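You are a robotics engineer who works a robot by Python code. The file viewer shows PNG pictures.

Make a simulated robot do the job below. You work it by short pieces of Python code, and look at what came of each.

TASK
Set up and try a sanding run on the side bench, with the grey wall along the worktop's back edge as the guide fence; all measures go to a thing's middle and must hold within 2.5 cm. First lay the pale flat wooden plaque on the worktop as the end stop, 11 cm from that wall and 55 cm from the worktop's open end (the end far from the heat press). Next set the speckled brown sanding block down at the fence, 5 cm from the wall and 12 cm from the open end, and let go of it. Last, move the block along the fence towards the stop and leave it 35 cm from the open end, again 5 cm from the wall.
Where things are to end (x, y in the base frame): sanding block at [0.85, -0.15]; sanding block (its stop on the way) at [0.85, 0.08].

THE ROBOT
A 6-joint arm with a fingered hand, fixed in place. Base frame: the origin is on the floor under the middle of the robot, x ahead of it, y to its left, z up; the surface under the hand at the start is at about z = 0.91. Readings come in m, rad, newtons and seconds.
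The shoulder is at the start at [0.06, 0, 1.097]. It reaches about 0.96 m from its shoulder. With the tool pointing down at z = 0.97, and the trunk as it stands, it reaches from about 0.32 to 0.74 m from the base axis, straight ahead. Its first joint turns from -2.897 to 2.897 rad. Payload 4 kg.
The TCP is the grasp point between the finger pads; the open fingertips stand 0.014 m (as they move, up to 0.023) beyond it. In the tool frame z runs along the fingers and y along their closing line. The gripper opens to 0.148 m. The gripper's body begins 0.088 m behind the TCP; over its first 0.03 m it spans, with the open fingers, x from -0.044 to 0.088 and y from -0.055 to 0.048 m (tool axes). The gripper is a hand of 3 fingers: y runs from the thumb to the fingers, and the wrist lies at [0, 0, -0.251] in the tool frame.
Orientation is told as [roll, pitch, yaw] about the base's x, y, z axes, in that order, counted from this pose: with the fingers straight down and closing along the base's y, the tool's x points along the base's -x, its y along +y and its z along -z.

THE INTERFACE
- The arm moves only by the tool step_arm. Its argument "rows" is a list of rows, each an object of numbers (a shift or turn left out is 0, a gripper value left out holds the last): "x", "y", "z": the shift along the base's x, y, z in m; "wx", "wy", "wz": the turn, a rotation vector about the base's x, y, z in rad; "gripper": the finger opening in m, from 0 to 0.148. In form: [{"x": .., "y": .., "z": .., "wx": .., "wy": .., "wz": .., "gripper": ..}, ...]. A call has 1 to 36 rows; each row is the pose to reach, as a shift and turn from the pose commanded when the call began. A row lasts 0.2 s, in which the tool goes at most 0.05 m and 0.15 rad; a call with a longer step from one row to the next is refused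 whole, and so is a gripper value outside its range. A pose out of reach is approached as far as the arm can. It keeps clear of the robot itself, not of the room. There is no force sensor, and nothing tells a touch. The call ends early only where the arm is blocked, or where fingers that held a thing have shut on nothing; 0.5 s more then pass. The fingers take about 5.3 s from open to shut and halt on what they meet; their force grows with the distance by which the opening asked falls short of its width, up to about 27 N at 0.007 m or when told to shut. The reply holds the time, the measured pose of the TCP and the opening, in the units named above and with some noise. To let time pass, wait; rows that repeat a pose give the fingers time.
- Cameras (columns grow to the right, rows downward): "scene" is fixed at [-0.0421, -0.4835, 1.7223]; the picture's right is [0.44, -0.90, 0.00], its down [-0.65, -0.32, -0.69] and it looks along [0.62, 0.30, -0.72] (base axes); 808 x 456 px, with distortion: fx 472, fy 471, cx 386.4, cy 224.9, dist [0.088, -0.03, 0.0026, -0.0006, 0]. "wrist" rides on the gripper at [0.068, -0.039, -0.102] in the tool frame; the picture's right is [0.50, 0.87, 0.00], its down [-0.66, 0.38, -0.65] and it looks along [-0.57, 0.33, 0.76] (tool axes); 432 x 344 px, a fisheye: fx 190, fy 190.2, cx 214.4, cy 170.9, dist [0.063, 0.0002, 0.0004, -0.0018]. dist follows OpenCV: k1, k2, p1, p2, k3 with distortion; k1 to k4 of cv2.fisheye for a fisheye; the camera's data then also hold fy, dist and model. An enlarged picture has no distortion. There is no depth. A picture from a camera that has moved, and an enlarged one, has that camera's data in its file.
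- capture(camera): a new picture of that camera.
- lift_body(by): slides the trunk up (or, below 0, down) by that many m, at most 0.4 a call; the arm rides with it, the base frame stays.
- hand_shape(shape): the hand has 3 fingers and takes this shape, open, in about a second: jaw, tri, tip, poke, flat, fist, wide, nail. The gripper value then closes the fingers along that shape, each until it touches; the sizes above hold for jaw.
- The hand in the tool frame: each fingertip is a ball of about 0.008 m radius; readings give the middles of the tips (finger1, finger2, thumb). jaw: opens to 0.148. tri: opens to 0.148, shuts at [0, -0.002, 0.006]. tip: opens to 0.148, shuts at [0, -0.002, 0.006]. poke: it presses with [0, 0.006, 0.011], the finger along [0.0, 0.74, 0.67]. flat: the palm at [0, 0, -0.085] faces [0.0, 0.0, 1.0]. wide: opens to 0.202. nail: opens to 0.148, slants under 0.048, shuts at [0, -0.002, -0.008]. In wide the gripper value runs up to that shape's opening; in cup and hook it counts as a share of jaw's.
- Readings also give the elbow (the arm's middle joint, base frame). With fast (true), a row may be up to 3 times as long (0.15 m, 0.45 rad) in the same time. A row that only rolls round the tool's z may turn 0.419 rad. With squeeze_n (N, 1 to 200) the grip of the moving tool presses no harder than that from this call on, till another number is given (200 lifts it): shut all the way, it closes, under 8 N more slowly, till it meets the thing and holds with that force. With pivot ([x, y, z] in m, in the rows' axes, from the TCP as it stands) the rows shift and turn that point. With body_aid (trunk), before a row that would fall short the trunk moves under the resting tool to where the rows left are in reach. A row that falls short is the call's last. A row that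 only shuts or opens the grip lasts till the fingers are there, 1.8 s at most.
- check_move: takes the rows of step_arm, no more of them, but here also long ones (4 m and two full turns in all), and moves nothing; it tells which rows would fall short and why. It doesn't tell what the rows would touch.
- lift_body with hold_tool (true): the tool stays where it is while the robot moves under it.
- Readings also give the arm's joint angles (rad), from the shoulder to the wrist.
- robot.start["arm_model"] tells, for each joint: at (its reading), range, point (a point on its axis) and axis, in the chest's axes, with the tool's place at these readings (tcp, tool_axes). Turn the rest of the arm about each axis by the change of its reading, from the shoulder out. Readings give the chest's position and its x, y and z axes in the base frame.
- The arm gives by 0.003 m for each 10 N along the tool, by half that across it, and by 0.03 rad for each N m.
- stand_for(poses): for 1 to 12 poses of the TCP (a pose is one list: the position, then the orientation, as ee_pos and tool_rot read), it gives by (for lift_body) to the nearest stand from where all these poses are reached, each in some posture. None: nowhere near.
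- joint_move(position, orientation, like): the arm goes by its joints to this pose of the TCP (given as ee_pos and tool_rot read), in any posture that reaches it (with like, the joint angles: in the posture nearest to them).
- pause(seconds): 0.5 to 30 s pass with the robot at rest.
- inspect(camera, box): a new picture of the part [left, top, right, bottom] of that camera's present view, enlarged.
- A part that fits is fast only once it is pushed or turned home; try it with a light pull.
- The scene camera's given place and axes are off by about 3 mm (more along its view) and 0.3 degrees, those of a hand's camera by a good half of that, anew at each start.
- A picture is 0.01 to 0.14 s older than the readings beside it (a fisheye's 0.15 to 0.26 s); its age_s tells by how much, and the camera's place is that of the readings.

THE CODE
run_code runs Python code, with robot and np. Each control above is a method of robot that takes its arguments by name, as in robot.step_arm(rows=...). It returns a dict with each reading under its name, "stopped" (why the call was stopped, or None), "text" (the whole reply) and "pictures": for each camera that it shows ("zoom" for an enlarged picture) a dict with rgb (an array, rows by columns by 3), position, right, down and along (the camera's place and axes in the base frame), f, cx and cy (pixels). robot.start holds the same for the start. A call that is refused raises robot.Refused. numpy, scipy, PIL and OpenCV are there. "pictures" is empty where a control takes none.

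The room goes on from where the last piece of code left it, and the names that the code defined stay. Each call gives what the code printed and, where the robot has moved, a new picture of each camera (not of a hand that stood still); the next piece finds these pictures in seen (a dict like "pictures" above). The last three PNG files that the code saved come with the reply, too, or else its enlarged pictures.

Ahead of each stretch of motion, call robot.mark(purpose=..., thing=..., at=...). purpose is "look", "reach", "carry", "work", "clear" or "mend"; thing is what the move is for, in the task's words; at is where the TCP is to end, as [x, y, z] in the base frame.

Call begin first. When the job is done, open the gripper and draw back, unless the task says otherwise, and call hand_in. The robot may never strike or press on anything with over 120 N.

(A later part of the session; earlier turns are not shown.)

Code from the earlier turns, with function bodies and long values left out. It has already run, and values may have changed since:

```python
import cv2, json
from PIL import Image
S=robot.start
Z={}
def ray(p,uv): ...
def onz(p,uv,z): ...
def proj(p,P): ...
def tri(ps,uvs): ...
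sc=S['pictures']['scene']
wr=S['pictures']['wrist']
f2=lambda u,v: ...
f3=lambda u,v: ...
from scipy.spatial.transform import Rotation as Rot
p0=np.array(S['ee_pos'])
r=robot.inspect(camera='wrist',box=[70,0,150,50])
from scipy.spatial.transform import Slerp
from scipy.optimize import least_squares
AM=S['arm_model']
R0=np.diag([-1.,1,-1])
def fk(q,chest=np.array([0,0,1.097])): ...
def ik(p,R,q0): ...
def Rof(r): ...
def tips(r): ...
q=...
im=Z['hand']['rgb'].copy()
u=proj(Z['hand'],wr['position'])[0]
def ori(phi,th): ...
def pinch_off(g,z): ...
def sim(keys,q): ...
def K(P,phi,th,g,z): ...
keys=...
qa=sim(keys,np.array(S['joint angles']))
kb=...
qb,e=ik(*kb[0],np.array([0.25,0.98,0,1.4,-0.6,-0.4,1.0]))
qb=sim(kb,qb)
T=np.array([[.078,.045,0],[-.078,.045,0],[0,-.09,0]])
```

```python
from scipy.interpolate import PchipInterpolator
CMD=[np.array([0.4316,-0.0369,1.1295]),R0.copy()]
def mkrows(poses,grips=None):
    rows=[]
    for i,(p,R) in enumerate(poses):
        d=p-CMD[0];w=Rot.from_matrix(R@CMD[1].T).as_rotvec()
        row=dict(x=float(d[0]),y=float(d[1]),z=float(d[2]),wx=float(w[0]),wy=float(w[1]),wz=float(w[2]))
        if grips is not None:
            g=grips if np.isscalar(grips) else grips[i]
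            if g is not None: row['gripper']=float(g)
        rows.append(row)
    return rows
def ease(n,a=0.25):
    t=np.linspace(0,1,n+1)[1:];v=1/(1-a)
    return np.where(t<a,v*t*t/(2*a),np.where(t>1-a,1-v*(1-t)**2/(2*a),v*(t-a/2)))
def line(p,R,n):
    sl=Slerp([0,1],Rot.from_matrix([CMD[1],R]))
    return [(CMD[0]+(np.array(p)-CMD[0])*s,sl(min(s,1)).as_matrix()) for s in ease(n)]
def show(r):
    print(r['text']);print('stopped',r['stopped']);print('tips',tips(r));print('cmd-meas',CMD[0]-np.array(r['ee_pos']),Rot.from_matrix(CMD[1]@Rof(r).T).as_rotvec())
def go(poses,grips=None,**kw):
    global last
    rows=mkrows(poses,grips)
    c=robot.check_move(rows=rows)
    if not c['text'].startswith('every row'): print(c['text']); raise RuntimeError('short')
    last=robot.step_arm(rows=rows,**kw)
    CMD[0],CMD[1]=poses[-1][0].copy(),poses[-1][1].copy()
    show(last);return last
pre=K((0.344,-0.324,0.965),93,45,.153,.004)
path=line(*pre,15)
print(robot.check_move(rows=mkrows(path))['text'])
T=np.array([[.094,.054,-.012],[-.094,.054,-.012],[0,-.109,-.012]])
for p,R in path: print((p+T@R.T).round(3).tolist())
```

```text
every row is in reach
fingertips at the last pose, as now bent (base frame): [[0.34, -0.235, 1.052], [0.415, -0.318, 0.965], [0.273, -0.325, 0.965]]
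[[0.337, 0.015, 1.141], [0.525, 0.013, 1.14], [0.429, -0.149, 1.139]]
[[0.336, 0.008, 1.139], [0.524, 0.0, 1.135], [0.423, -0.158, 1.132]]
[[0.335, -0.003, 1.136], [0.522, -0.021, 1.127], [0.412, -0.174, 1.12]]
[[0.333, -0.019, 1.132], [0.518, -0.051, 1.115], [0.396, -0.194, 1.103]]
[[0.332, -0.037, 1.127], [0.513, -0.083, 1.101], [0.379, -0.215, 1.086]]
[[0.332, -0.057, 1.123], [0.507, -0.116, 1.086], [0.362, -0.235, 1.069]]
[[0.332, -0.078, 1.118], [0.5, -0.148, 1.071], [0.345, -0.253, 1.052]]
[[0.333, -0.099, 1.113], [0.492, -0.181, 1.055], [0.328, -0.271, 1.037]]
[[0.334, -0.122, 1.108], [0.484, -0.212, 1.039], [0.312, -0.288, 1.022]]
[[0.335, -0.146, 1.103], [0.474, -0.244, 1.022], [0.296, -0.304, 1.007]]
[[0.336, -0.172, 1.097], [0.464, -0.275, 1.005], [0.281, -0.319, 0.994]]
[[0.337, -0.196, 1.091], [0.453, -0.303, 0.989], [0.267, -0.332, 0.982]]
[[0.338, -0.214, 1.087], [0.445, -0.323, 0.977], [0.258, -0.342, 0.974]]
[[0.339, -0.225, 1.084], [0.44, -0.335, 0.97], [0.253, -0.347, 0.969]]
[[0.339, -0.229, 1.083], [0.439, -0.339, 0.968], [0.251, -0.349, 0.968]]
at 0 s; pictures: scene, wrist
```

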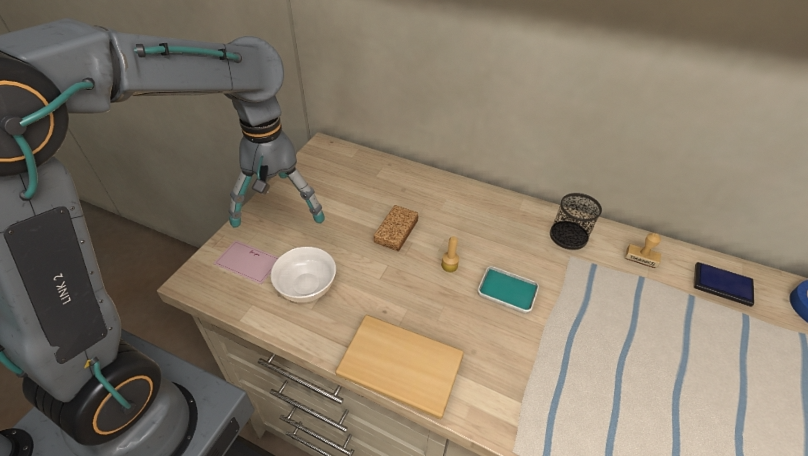

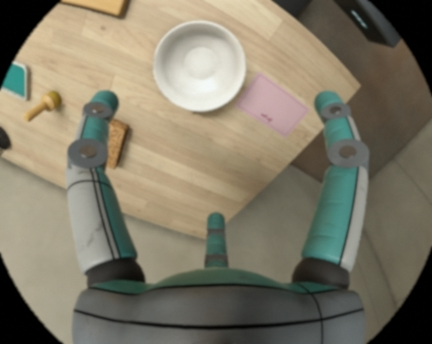

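```python
robot.mark(purpose='reach',thing='pale flat wooden plaque',at=[float(x) for x in K((0.344,-0.324,0.919),93,45,.153,.004)[0]])
r=robot.hand_shape(shape='wide');print(r['text'])
go(path,0.176);
```

```text
t: 0.9
ee_pos: [0.4317, -0.037, 1.1292]
tool_rot: [0.0, 0.0, 0.0]
grip_width: 0.2018
shape: wide
fingertips: [[0.095, 0.0554, -0.0117], [-0.0953, 0.055, -0.0104], [0.0003, -0.1085, -0.0128]]
joint angles: [0.099, 0.101, 0.0, 1.925, -0.368, 1.316, -2.039]
elbow: [0.1388, -0.0068, 1.4847]
trunk travel left (down, up): [-0.528, 0.062]
chest position: [-0.0006, 0.0005, 1.0971]
chest axes: [[1.0, 0.0, -0.0001], [0.0, 1.0, -0.0003], [0.0001, 0.0003, 1.0]]
t: 5.2
ee_pos: [0.3425, -0.2957, 0.9978]
tool_rot: [0.466, 0.659, -0.833]
grip_width: 0.1753
shape: wide
fingertips: [[0.0831, 0.0482, -0.0033], [-0.0832, 0.048, -0.0028], [0.0002, -0.096, -0.0034]]
joint angles: [1.018, 0.761, 0.0, 1.543, -0.26, 1.895, -2.339]
elbow: [0.2165, -0.254, 1.3547]
joints allow a turn about the tool's z of: [5.236, -0.524]
trunk travel left (down, up): [-0.528, 0.062]
chest position: [-0.0002, -0.0006, 1.0953]
chest axes: [[1.0, 0.0, -0.0002], [0.0, 1.0, 0.0006], [0.0002, -0.0006, 1.0]]
stopped None
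tips [[ 0.3392 -0.2303  1.0681]
 [ 0.4275 -0.3273  0.9659]
 [ 0.2613 -0.3361  0.9662]]
cmd-meas [ 0.0001 -0.0013 -0.0001] [-0.0012  0.0014  0.0007]
at 5 s; pictures: scene, wrist
```

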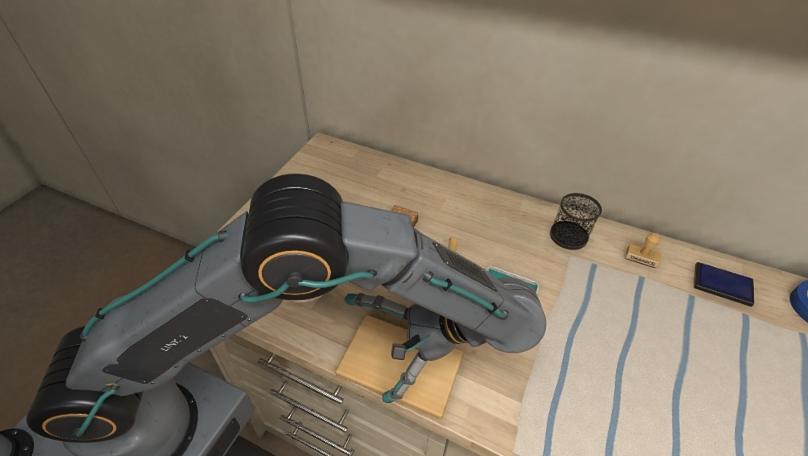

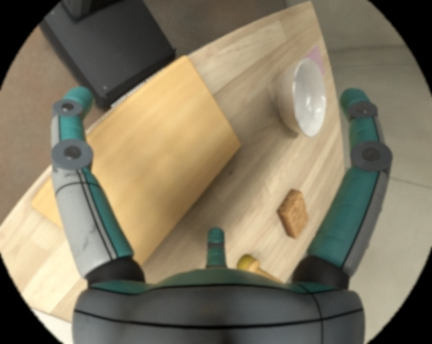

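```python
def boxpts(c,yaw,L,W,z0,z1):
    a=np.radians(yaw);u=np.array([np.cos(a),np.sin(a),0]);v=np.array([-np.sin(a),np.cos(a),0])
    return np.array([np.r_[c[0],c[1],z]+su*L/2*u+sv*W/2*v for z in (z0,z1) for su,sv in((1,1),(1,-1),(-1,-1),(-1,1))])
ED=[(0,1),(1,2),(2,3),(3,0),(4,5),(5,6),(6,7),(7,4),(0,4),(1,5),(2,6),(3,7)]
def overlay(p,boxes,name,k=1,balls=()):
    im=cv2.resize(p['rgb'],None,fx=k,fy=k,interpolation=cv2.INTER_CUBIC)
    for B in boxes:
        for n,(i,j) in enumerate(ED):
            P=np.linspace(B[i],B[j],30);P=P[(P-p['position'])@p['along']>0.01]
            if len(P)<2: continue
            uv=(proj(p,P)+.5)*k-.5
            cv2.polylines(im,[np.round(uv).astype(np.int32)],False,(255,0,0) if 4<=n<8 else (0,0,255),1)
    for P in balls:
        u=(proj(p,P)[0]+.5)*k-.5;rad=k*p['f']*0.008/np.linalg.norm(P-p['position'])
        cv2.circle(im,tuple(int(round(x)) for x in u),int(rad),(255,0,255),1)
    Image.fromarray(im).save(name)
w1=robot.capture(camera='wrist')['pictures']['wrist']
PB=boxpts((0.3439,-0.3238),93.05,0.2,0.13,0.91,0.925);BB=boxpts((0.6463,-0.1735),0.3,0.11,0.062,0.91,0.935)
overlay(w1,[PB,BB],'o1.png',3,tips(last))
Image.fromarray(cv2.resize(w1['rgb'],None,fx=3,fy=3,interpolation=cv2.INTER_CUBIC)).save('o2.png')
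z=robot.inspect(camera='scene',box=[320,280,480,430])['pictures']['zoom'];overlay(z,[PB],'o3.png',2,tips(last))
```

```text
at 5 s; pictures: o1.png, o2.png, o3.png
```

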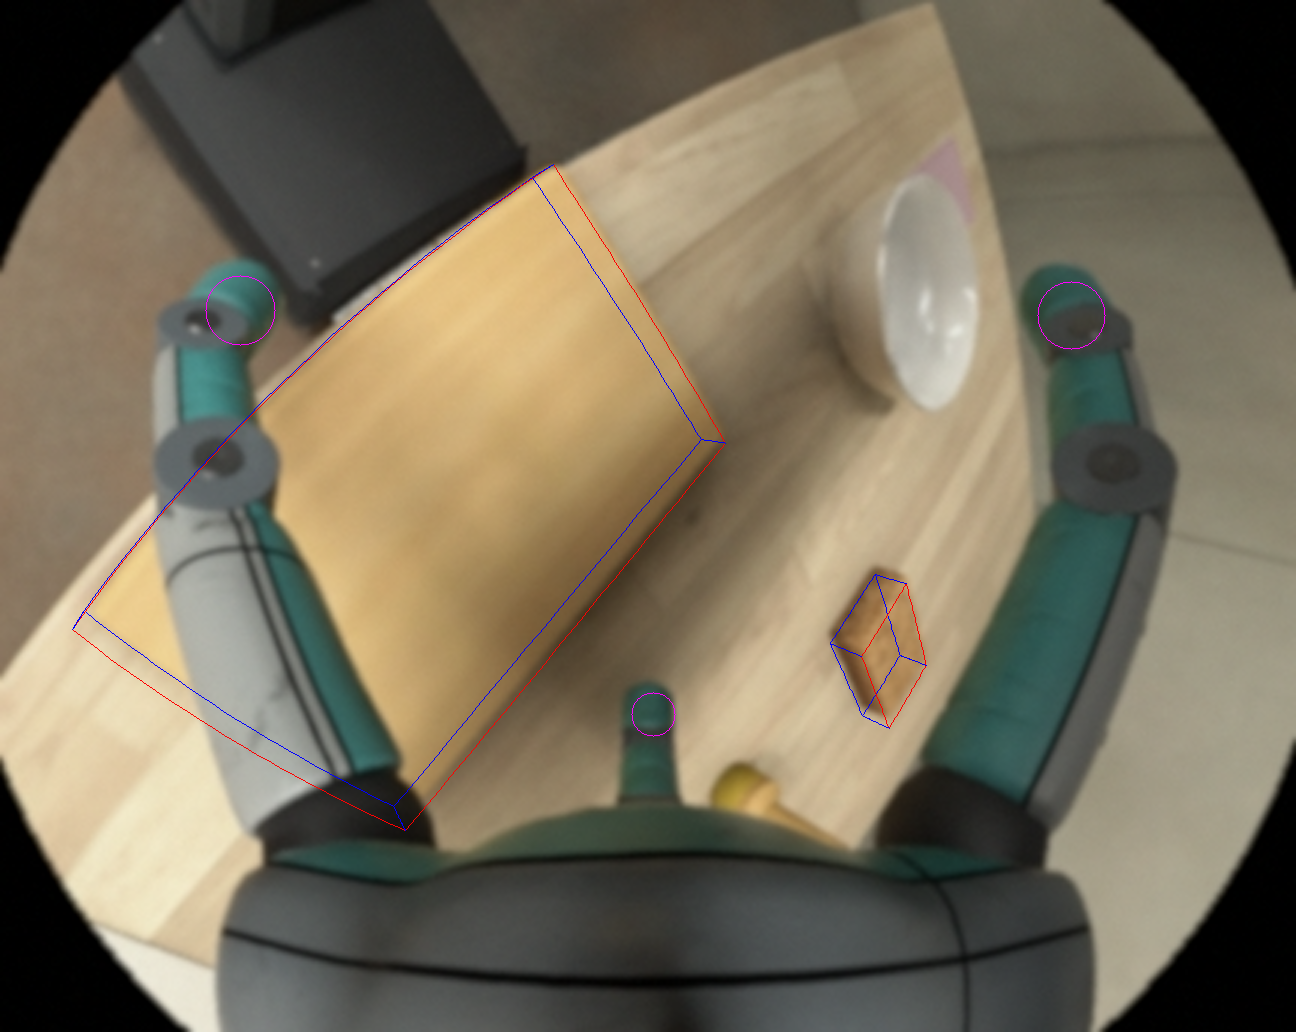

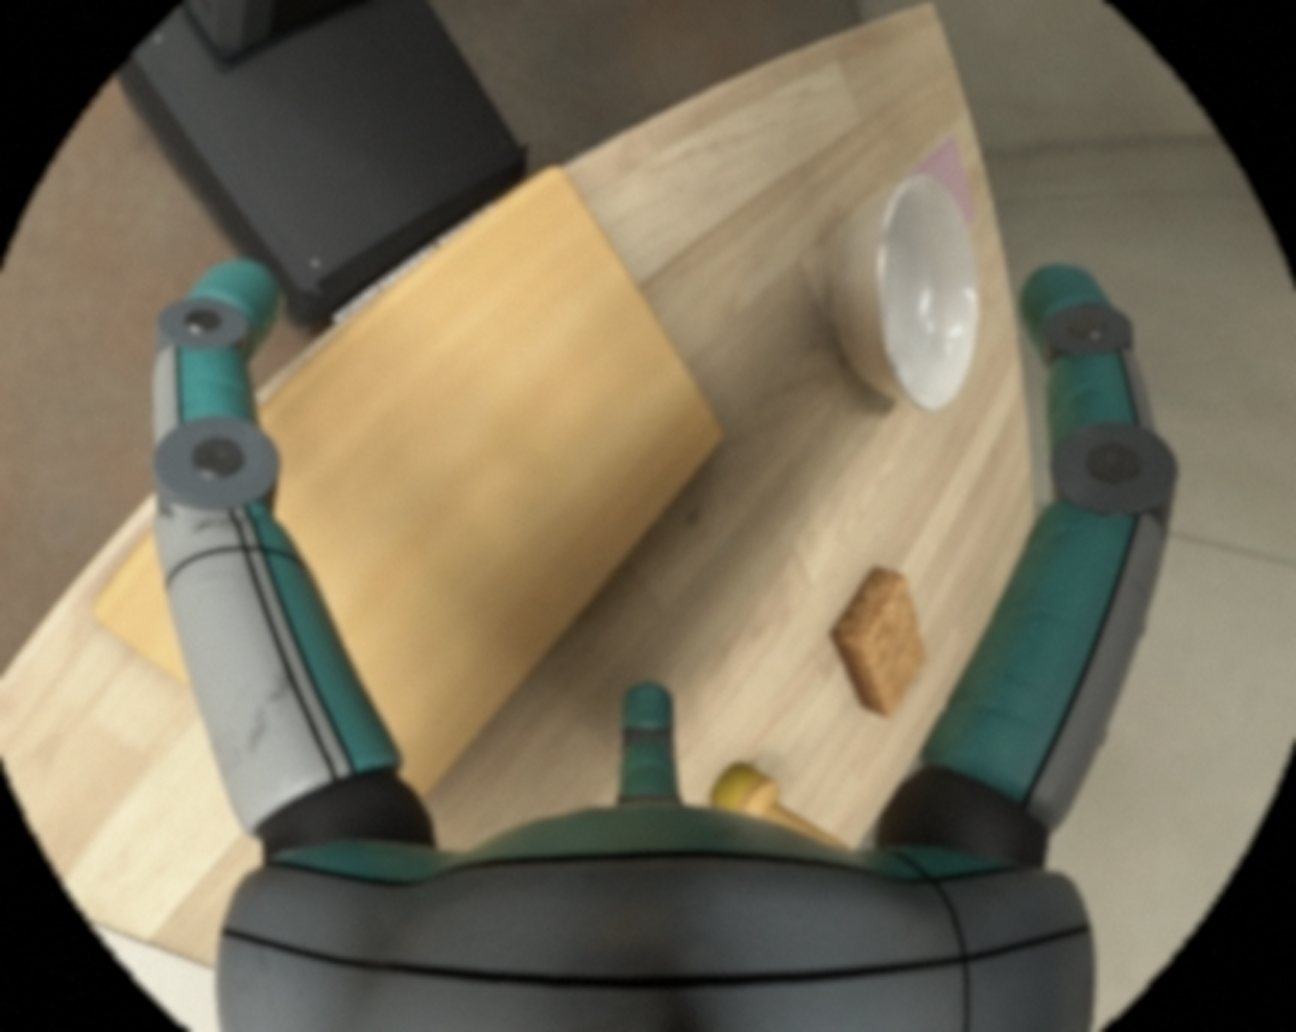

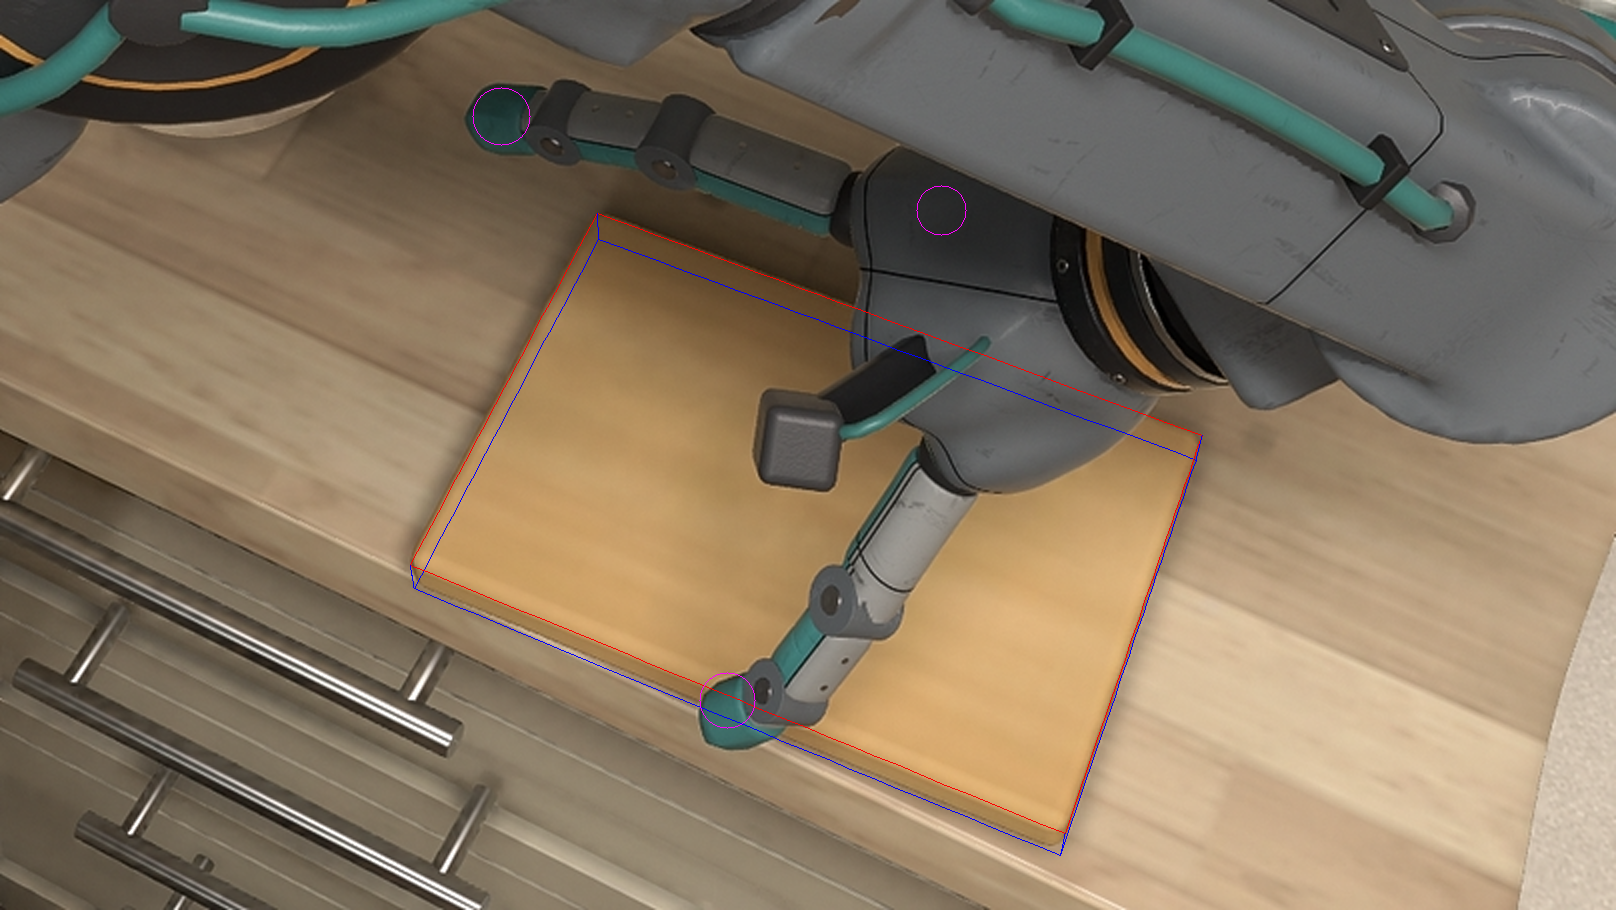

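```python
print('knot',tri([Z['plaque'],Z['w0'],w1],[(349,43),(235,268),f3(693,517)]))
print('knot w-w',tri([Z['w0'],w1],[(235,268),f3(693,517)]))
print('corner',tri([sc,wr,w1],[f2(315,581),f3(1083,258),f3(932,3)]))
print('corner w-w',tri([wr,w1],[f3(1083,258),f3(932,3)]))
print('pl corner',tri([Z['plaque'],Z['w0'],w1],[(281,53),(288,222),f3(722,436)]))
for z in (0.922,0.924,0.926):
    P=onz(w1,[f3(560,162),f3(724,436),f3(90,616),f3(432,792)],z);print(z,P,(P[1]+P[2])/2)
print('block',tri([Z['block'],w1],[(397,326),f3(864,644)]),tri([Z['block'],w1],[(371,89),f3(926,657)]),tri([Z['block'],w1],[(514,136),f3(889,717)]),tri([Z['block'],w1],[(396,373),f3(832,635)]))
```

```text
knot (array([ 0.4321, -0.2448,  0.9083]), [0.003, 0.0015, 0.0015])
knot w-w (array([ 0.4308, -0.2437,  0.9085]), [0.0001, 0.0001])
corner (array([0.2774, 0.1973, 0.9104]), [0.0016, 0.0007, 0.001])
corner w-w (array([0.2768, 0.1976, 0.9094]), [0.0001, 0.0001])
pl corner (array([ 0.4025, -0.2188,  0.9224]), [0.0018, 0.0012, 0.0007])
0.922 [[ 0.2742 -0.2222  0.922 ]
 [ 0.4029 -0.2172  0.922 ]
 [ 0.2861 -0.4217  0.922 ]
 [ 0.4138 -0.4026  0.922 ]] [ 0.3445 -0.3195  0.922 ]
0.924 [[ 0.2742 -0.2236  0.924 ]
 [ 0.4014 -0.2186  0.924 ]
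 [ 0.2859 -0.4208  0.924 ]
 [ 0.4122 -0.4019  0.924 ]] [ 0.3437 -0.3197  0.924 ]
0.926 [[ 0.2742 -0.225   0.926 ]
 [ 0.4    -0.2201  0.926 ]
 [ 0.2858 -0.4199  0.926 ]
 [ 0.4106 -0.4013  0.926 ]] [ 0.3429 -0.32    0.926 ]
block (array([ 0.5922, -0.2002,  0.9326]), [0.0039, 0.0039]) (array([ 0.7024, -0.1383,  0.9318]), [0.0031, 0.0031]) (array([ 0.7063, -0.1981,  0.9288]), [0.0036, 0.0036]) (array([ 0.5899, -0.2025,  0.9097]), [0.0028, 0.0028])
at 5 s; pictures: none, as the robot has not moved
```

```python
g=K((0.3437,-0.3228,0.9187),93,45,.1526,.0045)
path=line(*g,6)
go(path+[path[-1]],[0.176,0.173,0.170,0.170,0.170,0.170,0.142]);
w2=robot.capture(camera='wrist')['pictures']['wrist']
PB=boxpts((0.3437,-0.3215),93.05,0.2,0.13,0.9095,0.9245)
overlay(w2,[PB],'o1.png',3,tips(last))
z=robot.inspect(camera='scene',box=[320,280,480,430])['pictures']['zoom'];overlay(z,[PB],'o3.png',2,tips(last))
```

```text
t: 7.4
ee_pos: [0.3414, -0.2949, 0.9518]
tool_rot: [0.461, 0.658, -0.835]
grip_width: 0.1261
shape: wide
fingertips: [[0.0471, 0.0267, 0.0096], [-0.0644, 0.0402, 0.0049], [-0.0001, -0.0889, 0.0013]]
joint angles: [1.016, 0.833, 0.0, 1.564, -0.204, 1.773, -2.309]
elbow: [0.223, -0.2685, 1.3346]
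joints allow a turn about the tool's z of: [5.236, -0.698]
trunk travel left (down, up): [-0.528, 0.062]
chest position: [-0.0001, -0.0005, 1.0954]
chest axes: [[1.0, 0.0, -0.0002], [0.0, 1.0, 0.0005], [0.0002, -0.0005, 1.0]]
stopped None
tips [[ 0.3386 -0.2498  0.9832]
 [ 0.4094 -0.3132  0.9231]
 [ 0.2662 -0.3296  0.9195]]
cmd-meas [ 0.0009 -0.0013 -0.0001] [ 0.0022 -0.0008 -0.0003]
at 7 s; pictures: scene, wrist, o1.png, o3.png
```

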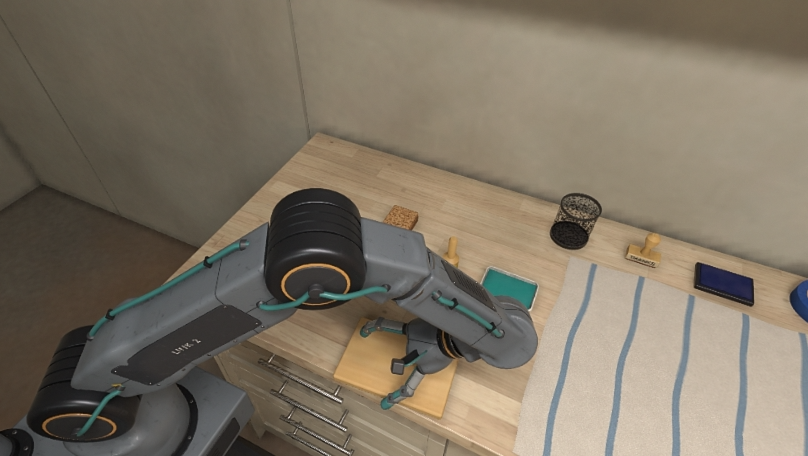

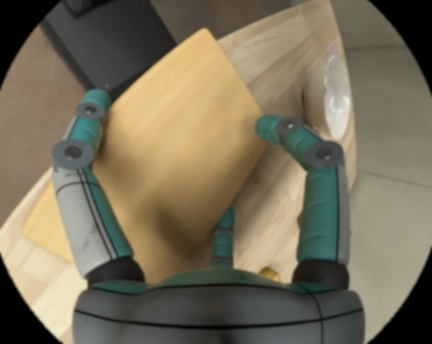

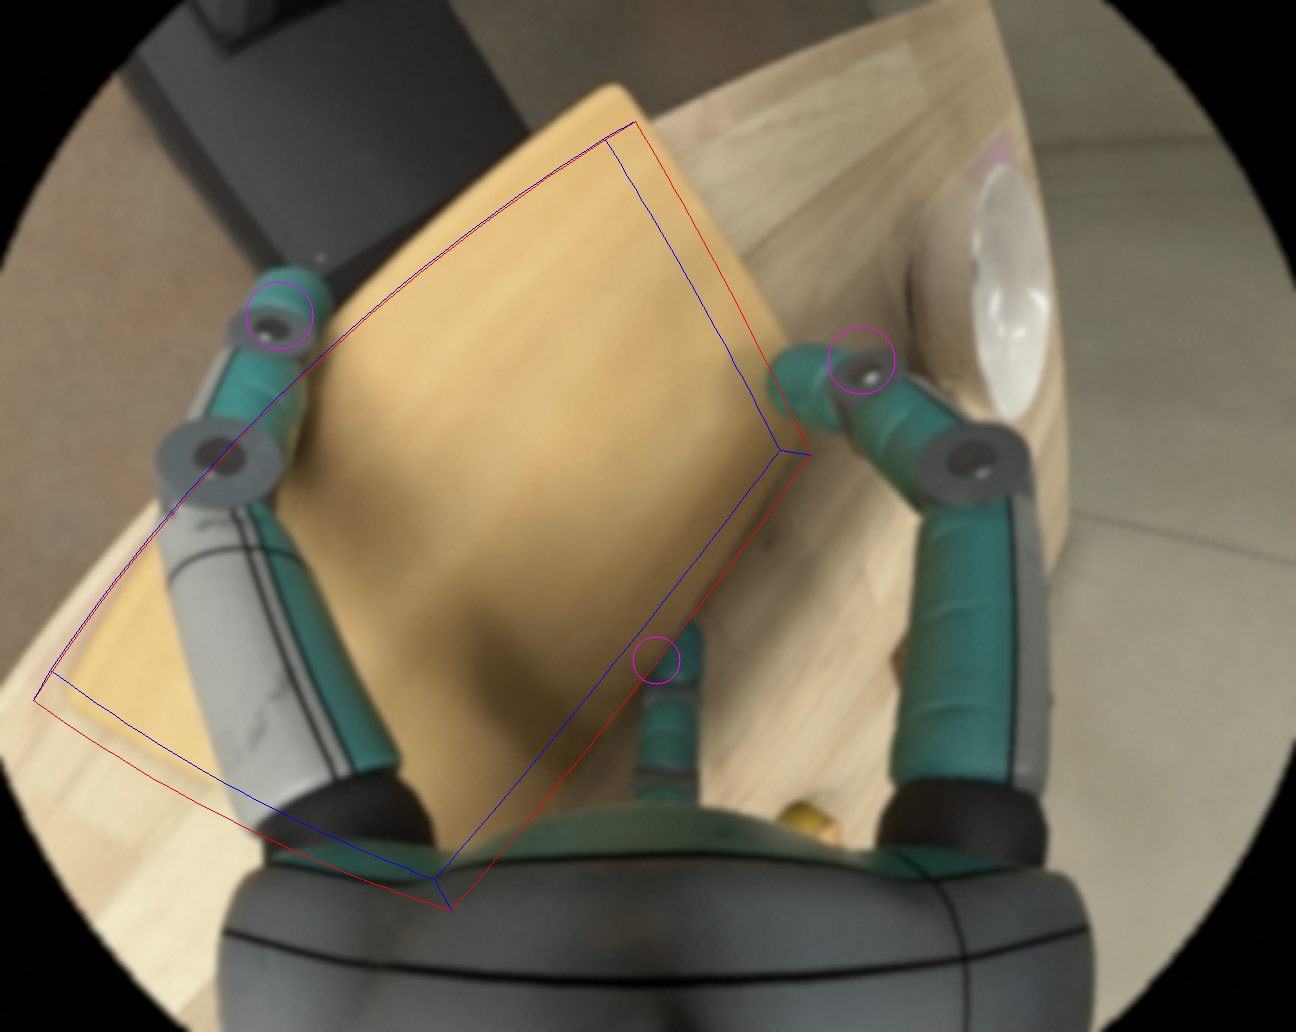

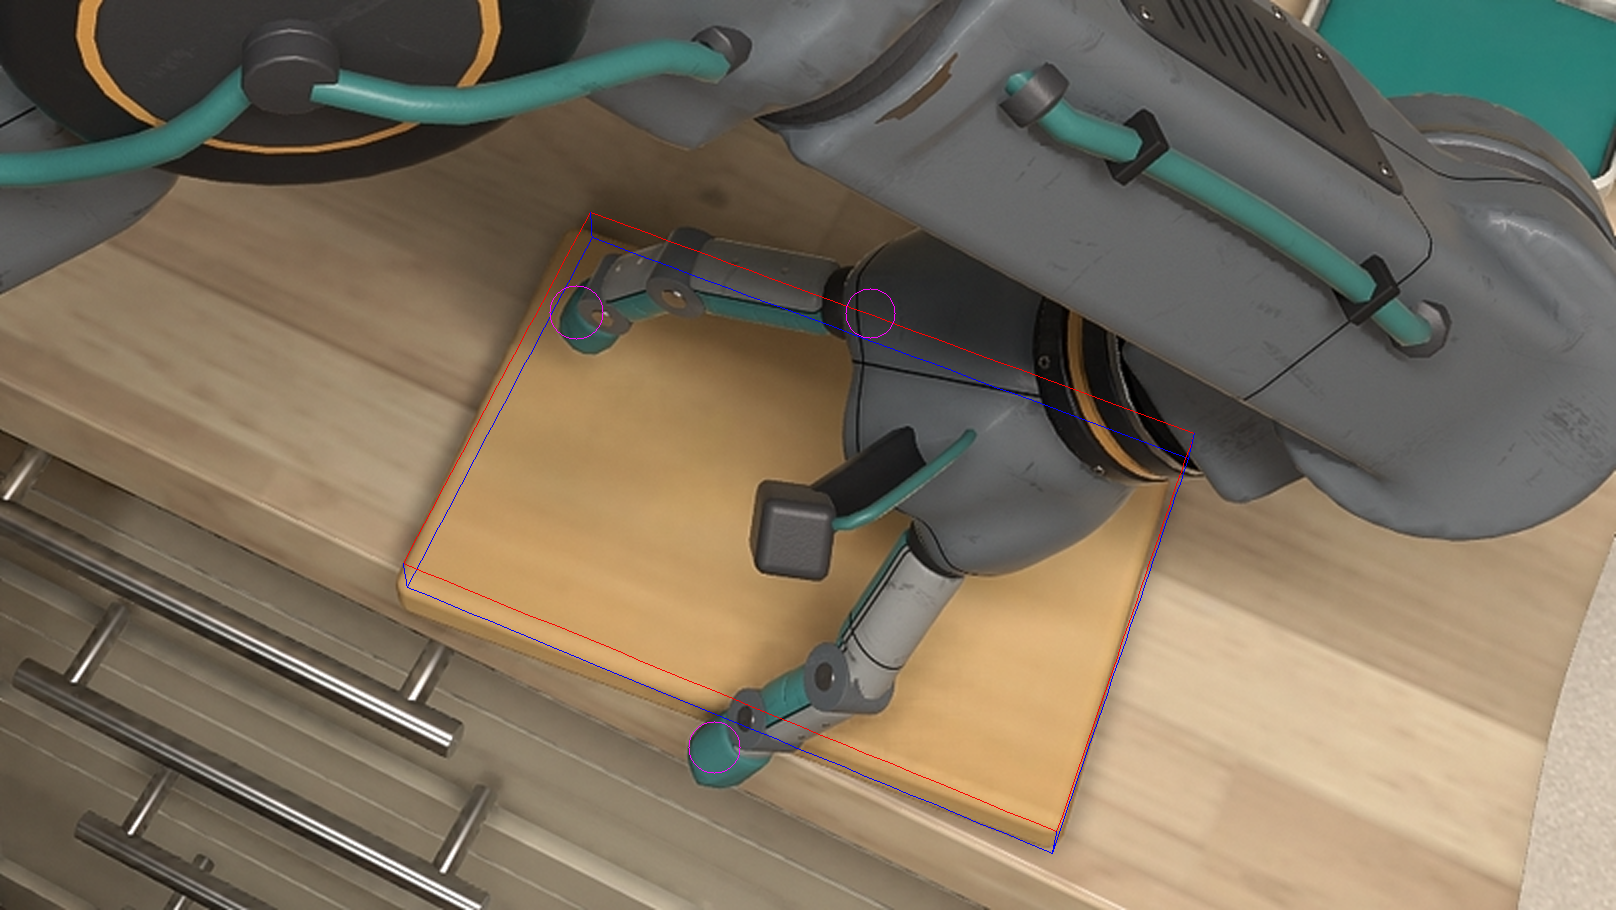

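```python
r=robot.capture(camera='wrist');print(r['text']);print(r.keys())
w2=r['pictures']['wrist']
if 'fingertips' in r: print(tips(r))
overlay(w2,[],'o1.png',3,tips(r) if 'fingertips' in r else ())
z=robot.inspect(camera='wrist',box=[180,180,270,270])['pictures']['zoom'];overlay(z,[],'o2.png',2)
z=robot.inspect(camera='scene',box=[340,340,440,425])['pictures']['zoom'];overlay(z,[],'o3.png',1)
```

```text
taken
dict_keys(['stopped', 'text', 'taken', 'pictures'])
at 7 s; pictures: o1.png, o2.png, o3.png
```

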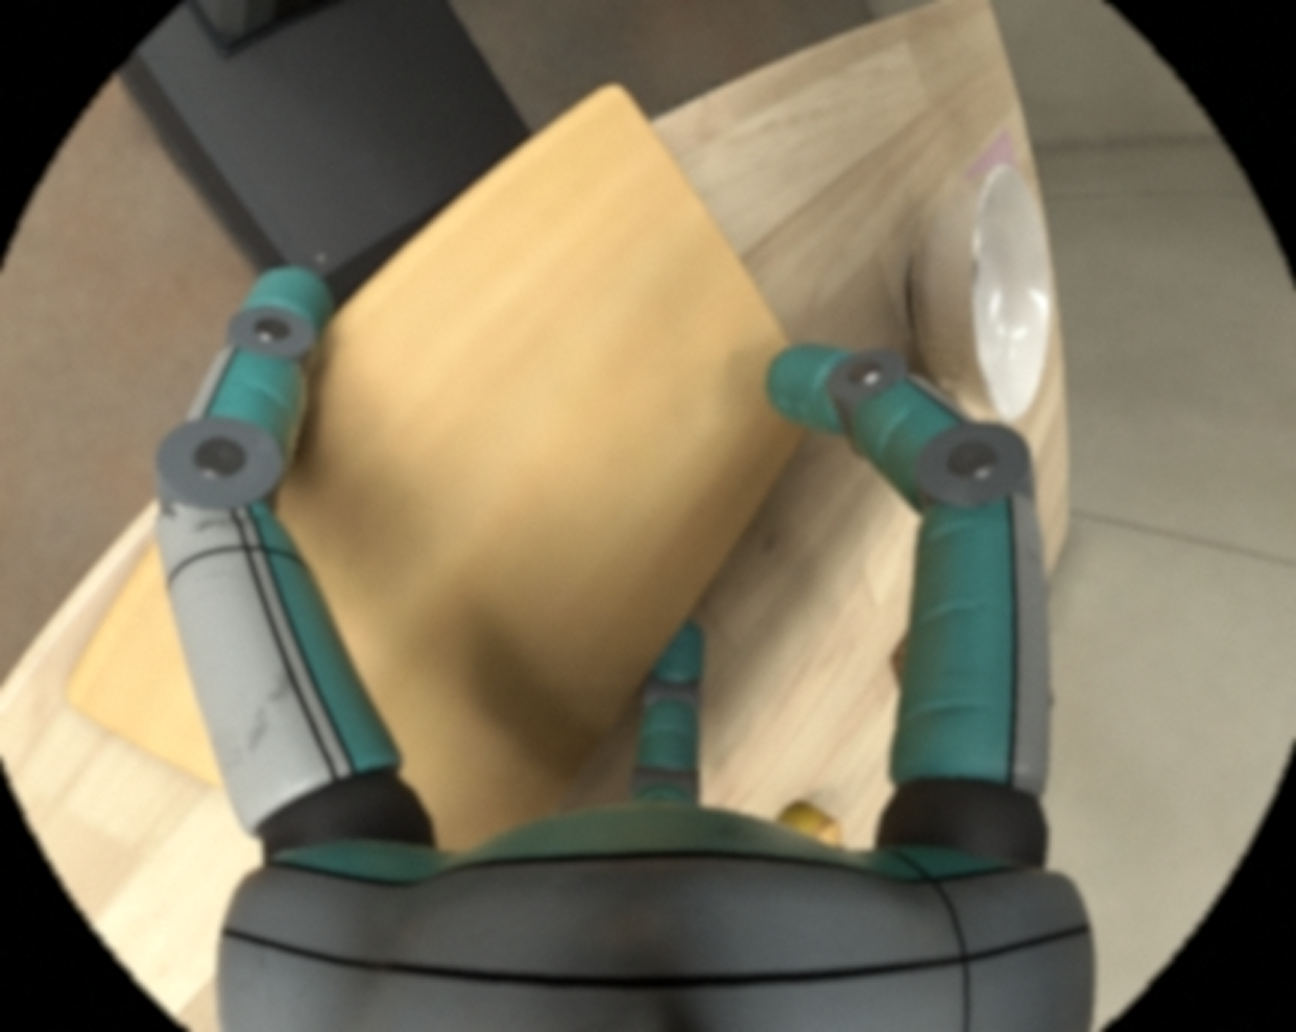

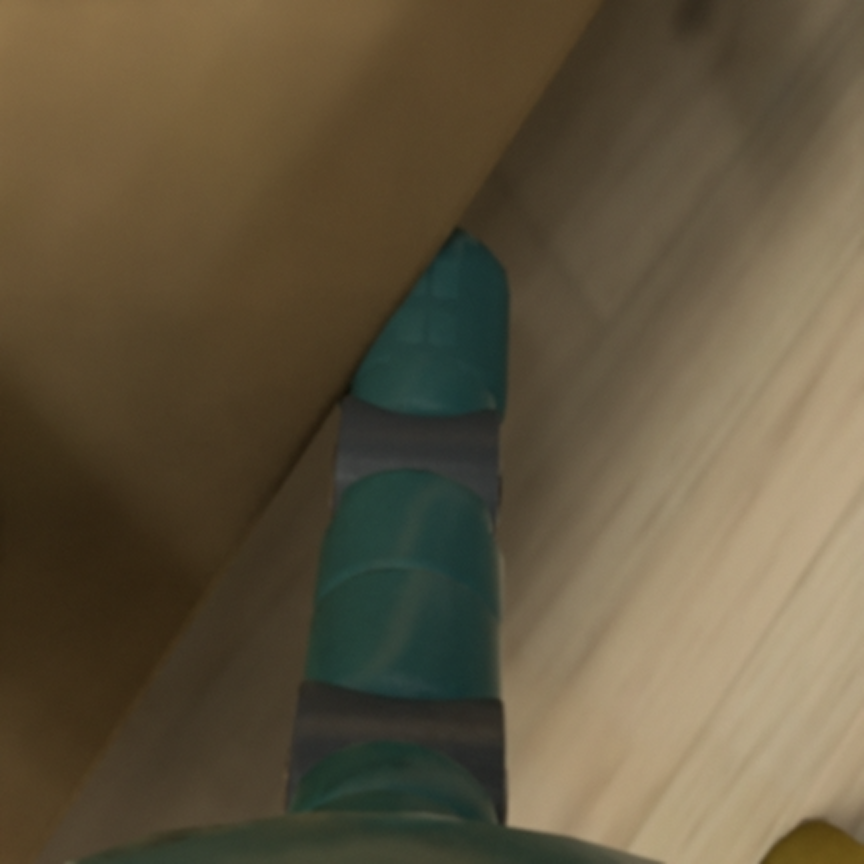

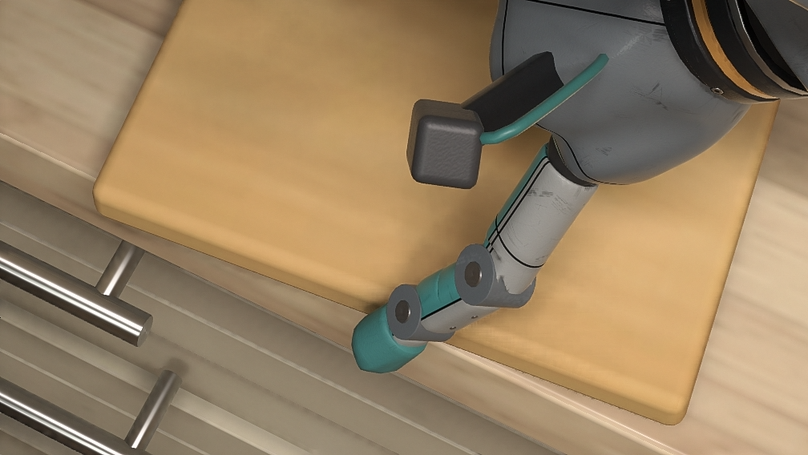

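```python
tgt=K((0.782,-0.35,0.9187),0,45,.1526,.0045)
robot.mark(purpose='carry',thing='pale flat wooden plaque',at=[float(x) for x in tgt[0]])
go(line(CMD[0]+[0.004,0,0.03],CMD[1],5));
w3=robot.capture(camera='wrist')['pictures']['wrist']
overlay(w3,[],'o1.png',3,tips(last))
z3=robot.inspect(camera='scene',box=[320,280,480,430])['pictures']['zoom'];overlay(z3,[],'o3.png',2,tips(last))
```

```text
t: 8.9
ee_pos: [0.3464, -0.2944, 0.9805]
tool_rot: [0.466, 0.657, -0.833]
grip_width: 0.1409
shape: wide
fingertips: [[0.0678, 0.0392, 0.0066], [-0.0689, 0.0391, 0.0055], [0.0005, -0.0788, 0.0056]]
joint angles: [1.011, 0.789, 0.0, 1.543, -0.234, 1.852, -2.323]
elbow: [0.223, -0.2564, 1.3452]
joints allow a turn about the tool's z of: [5.236, -0.698]
trunk travel left (down, up): [-0.528, 0.062]
chest position: [-0.0002, -0.0006, 1.0953]
chest axes: [[1.0, 0.0, -0.0002], [0.0, 1.0, 0.0006], [0.0002, -0.0006, 1.0]]
stopped None
tips [[ 0.3432 -0.2344  1.0312]
 [ 0.416  -0.3153  0.9484]
 [ 0.2793 -0.3215  0.9488]]
cmd-meas [-0.0001 -0.0018  0.0012] [0.0003 0.0028 0.0007]
at 9 s; pictures: scene, wrist, o1.png, o3.png
```

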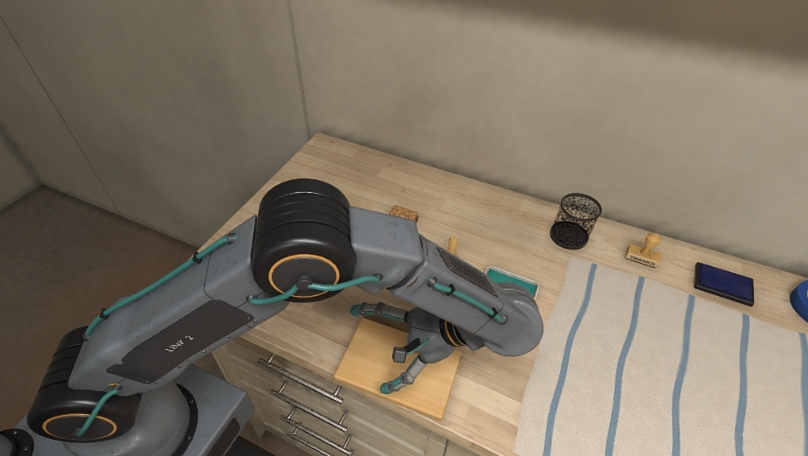

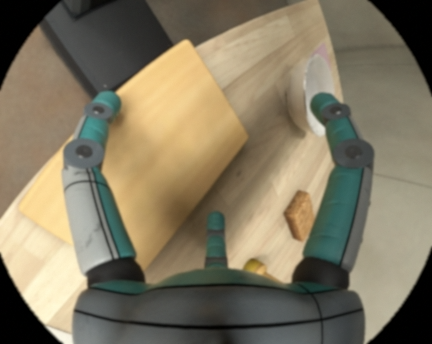

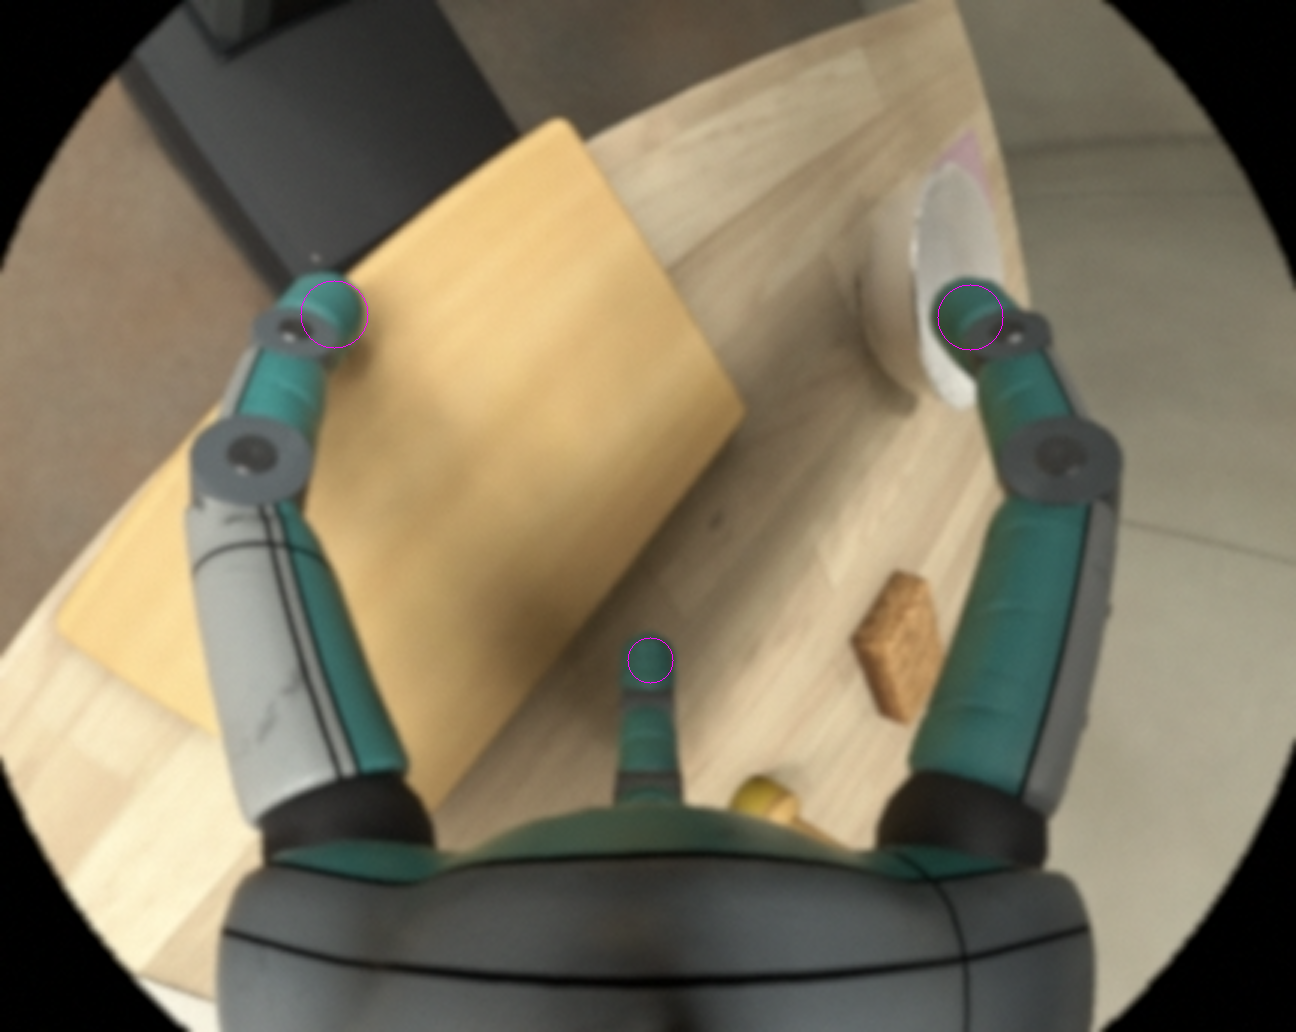

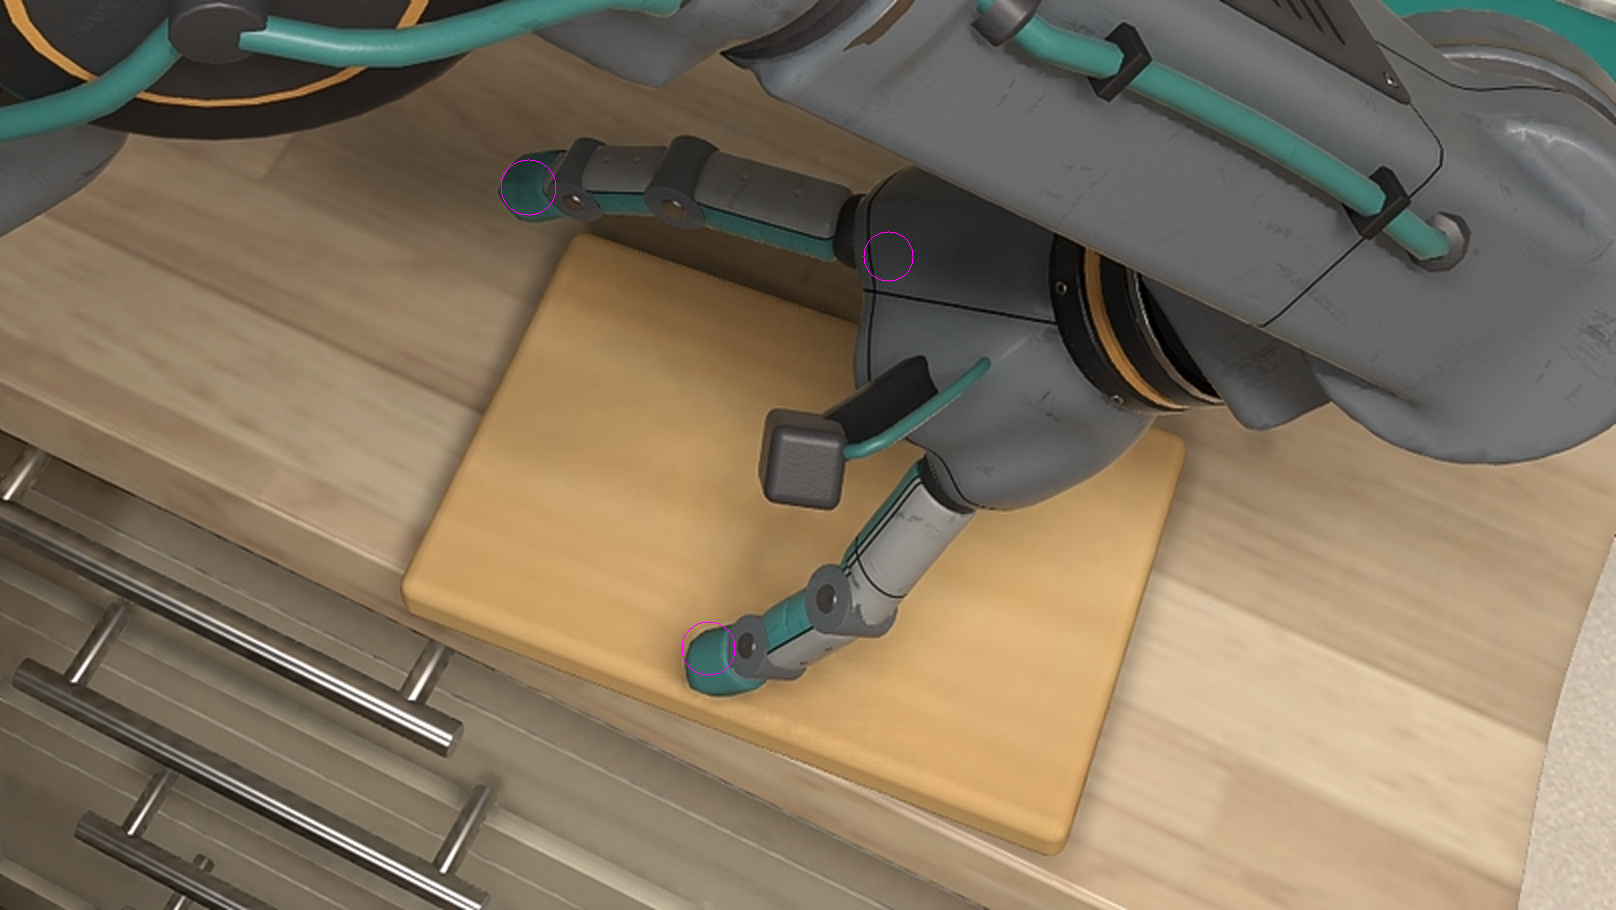

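```python
def sdbox(P,c,yaw,L,W,z0,T,rb):
    a=np.radians(yaw);Q=P-np.r_[c,z0+T/2]
    Q=np.stack([Q[...,0]*np.cos(a)+Q[...,1]*np.sin(a),-Q[...,0]*np.sin(a)+Q[...,1]*np.cos(a),Q[...,2]],-1)
    d=np.abs(Q)-np.array([L/2,W/2,T/2])+rb
    return np.linalg.norm(np.maximum(d,0),axis=-1)+np.minimum(d.max(-1),0)-rb
def sil(p,uv,*a,shift=np.zeros(3)):
    d=ray(p,uv);o=np.array(p['position'])+shift
    zs=np.linspace(0.903,0.945,169)
    P=o+d[:,None,:]*((zs[None,:]-o[2])/d[:,2:])[...,None]
    return sdbox(P,*a).min(1)
e_s=[f2(*u) for u in [(560,255),(412,556),(610,240),(850,319),(1160,428),(1180,475),(1072,825),(430,620),(1020,846),(700,724)]]
e_w=[f3(*u) for u in [(590,150),(725,372),(720,448),(440,800),(580,627),(530,133),(370,262),(200,428),(75,590),(90,658),(205,725)]]
def res(x,T,rb):
    a=(x[:2],x[2],x[3],x[4],0.9095,T,rb)
    return np.r_[sil(z3,e_s,*a,shift=np.r_[x[5:7],0]),sil(w3,e_w,*a)]
for T in (0.012,0.015,0.018):
    s=least_squares(res,[0.34,-0.32,94,0.2,0.13,0,0],args=(T,0.004),x_scale=[.001,.001,1,.001,.001,.001,.001]);print(T,s.x,np.sqrt(np.mean(s.fun**2)))
# finger geometry at opening 0.176 from the wrist picture (thumb hubs)
cam=dict(w1);cam.update(position=np.array([0.068,-0.039,-0.102]),right=np.array([.5,.866,0]),down=np.array([-.6544,.3786,-.6545]),along=np.array([-.5673,.3264,.7561]))
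for nm,u in dict(dip176=(203,322),pip176=(218,459),dip142=(293,332),pip142=(253,457),dip148=(292,329),pip148=(263,455)).items():
    d=ray(cam,f3(*u))[0];print(nm,cam['position']+d*(0.0105-0.068)/d[0])
# set-down search
dau=np.array([0.6035,-0.3215]);
def rect(x0,x1,y0,y1): return np.array([(x,y) for x in np.linspace(x0,x1,30) for y in (y0,y1)]+[(x,y) for y in np.linspace(y0,y1,30) for x in (x0,x1)])
TR=rect(.551,.630,-.508,-.397);BL=rect(.591,.702,-.204,-.14)
def clear(c,psi):
    a=np.radians(psi);u=np.array([np.cos(a),np.sin(a)]);v=np.array([-u[1],u[0]])
    def sd(P):
        Q=np.abs(np.stack([(P-c)@u,(P-c)@v],-1))-[.065,.1];return np.linalg.norm(np.maximum(Q,0),axis=-1).min()
    F=[c-0.077*u+s*0.09*v for s in(1,-1)]
    return [sd(dau[None])-.018,sd(TR),sd(BL),min(np.linalg.norm(TR-f,axis=1).min() for f in F)-.011,min(np.linalg.norm(BL-f,axis=1).min() for f in F)-.011]
for tilt in (0,2,3):
  best=[]
  for psi in range(-30,41,5):
    for az in np.arange(-32,-20,0.25):
        u=np.array([np.cos(np.radians(psi)),np.sin(np.radians(psi))])
        c=np.array([0.06,0])+0.70*np.array([np.cos(np.radians(az)),np.sin(np.radians(az))])+u*(0.0243+0.248*np.sin(np.radians(tilt)))
        best.append((min(clear(c,psi)),psi,c,clear(c,psi)))
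  best.sort(key=lambda b:-b[0]);print(tilt,[(round(b[0],3),b[1],b[2]) for b in best[:6]])
```

```text
0.012 [ 0.3416 -0.318  94.7961  0.2048  0.1335  0.0011  0.0031] 0.0007166956312655818
0.015 [ 0.3405 -0.3184 94.7677  0.2026  0.1315  0.0009  0.0033] 0.0006556757744763522
0.018 [ 0.3394 -0.3188 94.7284  0.2005  0.1293  0.0007  0.0034] 0.0008505993370835845
dip176 [ 0.0105 -0.0885 -0.0256]
pip176 [ 0.0105 -0.0688 -0.051 ]
dip142 [ 0.0105 -0.075  -0.018 ]
pip142 [ 0.0105 -0.065  -0.0482]
dip148 [ 0.0105 -0.0756 -0.0173]
pip148 [ 0.0105 -0.0641 -0.0471]
0 [(np.float64(0.011), 15, array([ 0.703 , -0.3196])), (np.float64(0.01), 15, array([ 0.7044, -0.3169])), (np.float64(0.01), 15, array([ 0.7015, -0.3223])), (np.float64(0.009), 20, array([ 0.7009, -0.3203])), (np.float64(0.008), 15, array([ 0.7001, -0.325 ])), (np.float64(0.007), 15, array([ 0.7058, -0.3142]))]
2 [(np.float64(0.016), 15, array([ 0.7085, -0.3228])), (np.float64(0.015), 15, array([ 0.707 , -0.3255])), (np.float64(0.014), 15, array([ 0.7099, -0.3201])), (np.float64(0.013), 15, array([ 0.7055, -0.3282])), (np.float64(0.013), 20, array([ 0.7061, -0.3227])), (np.float64(0.012), 10, array([ 0.7134, -0.3175]))]
3 [(np.float64(0.019), 15, array([ 0.7112, -0.3244])), (np.float64(0.018), 15, array([ 0.7097, -0.327 ])), (np.float64(0.016), 15, array([ 0.7126, -0.3217])), (np.float64(0.016), 15, array([ 0.7082, -0.3297])), (np.float64(0.015), 10, array([ 0.7162, -0.3195])), (np.float64(0.015), 20, array([ 0.7087, -0.3239]))]
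at 9 s; pictures: none, as the robot has not moved
```

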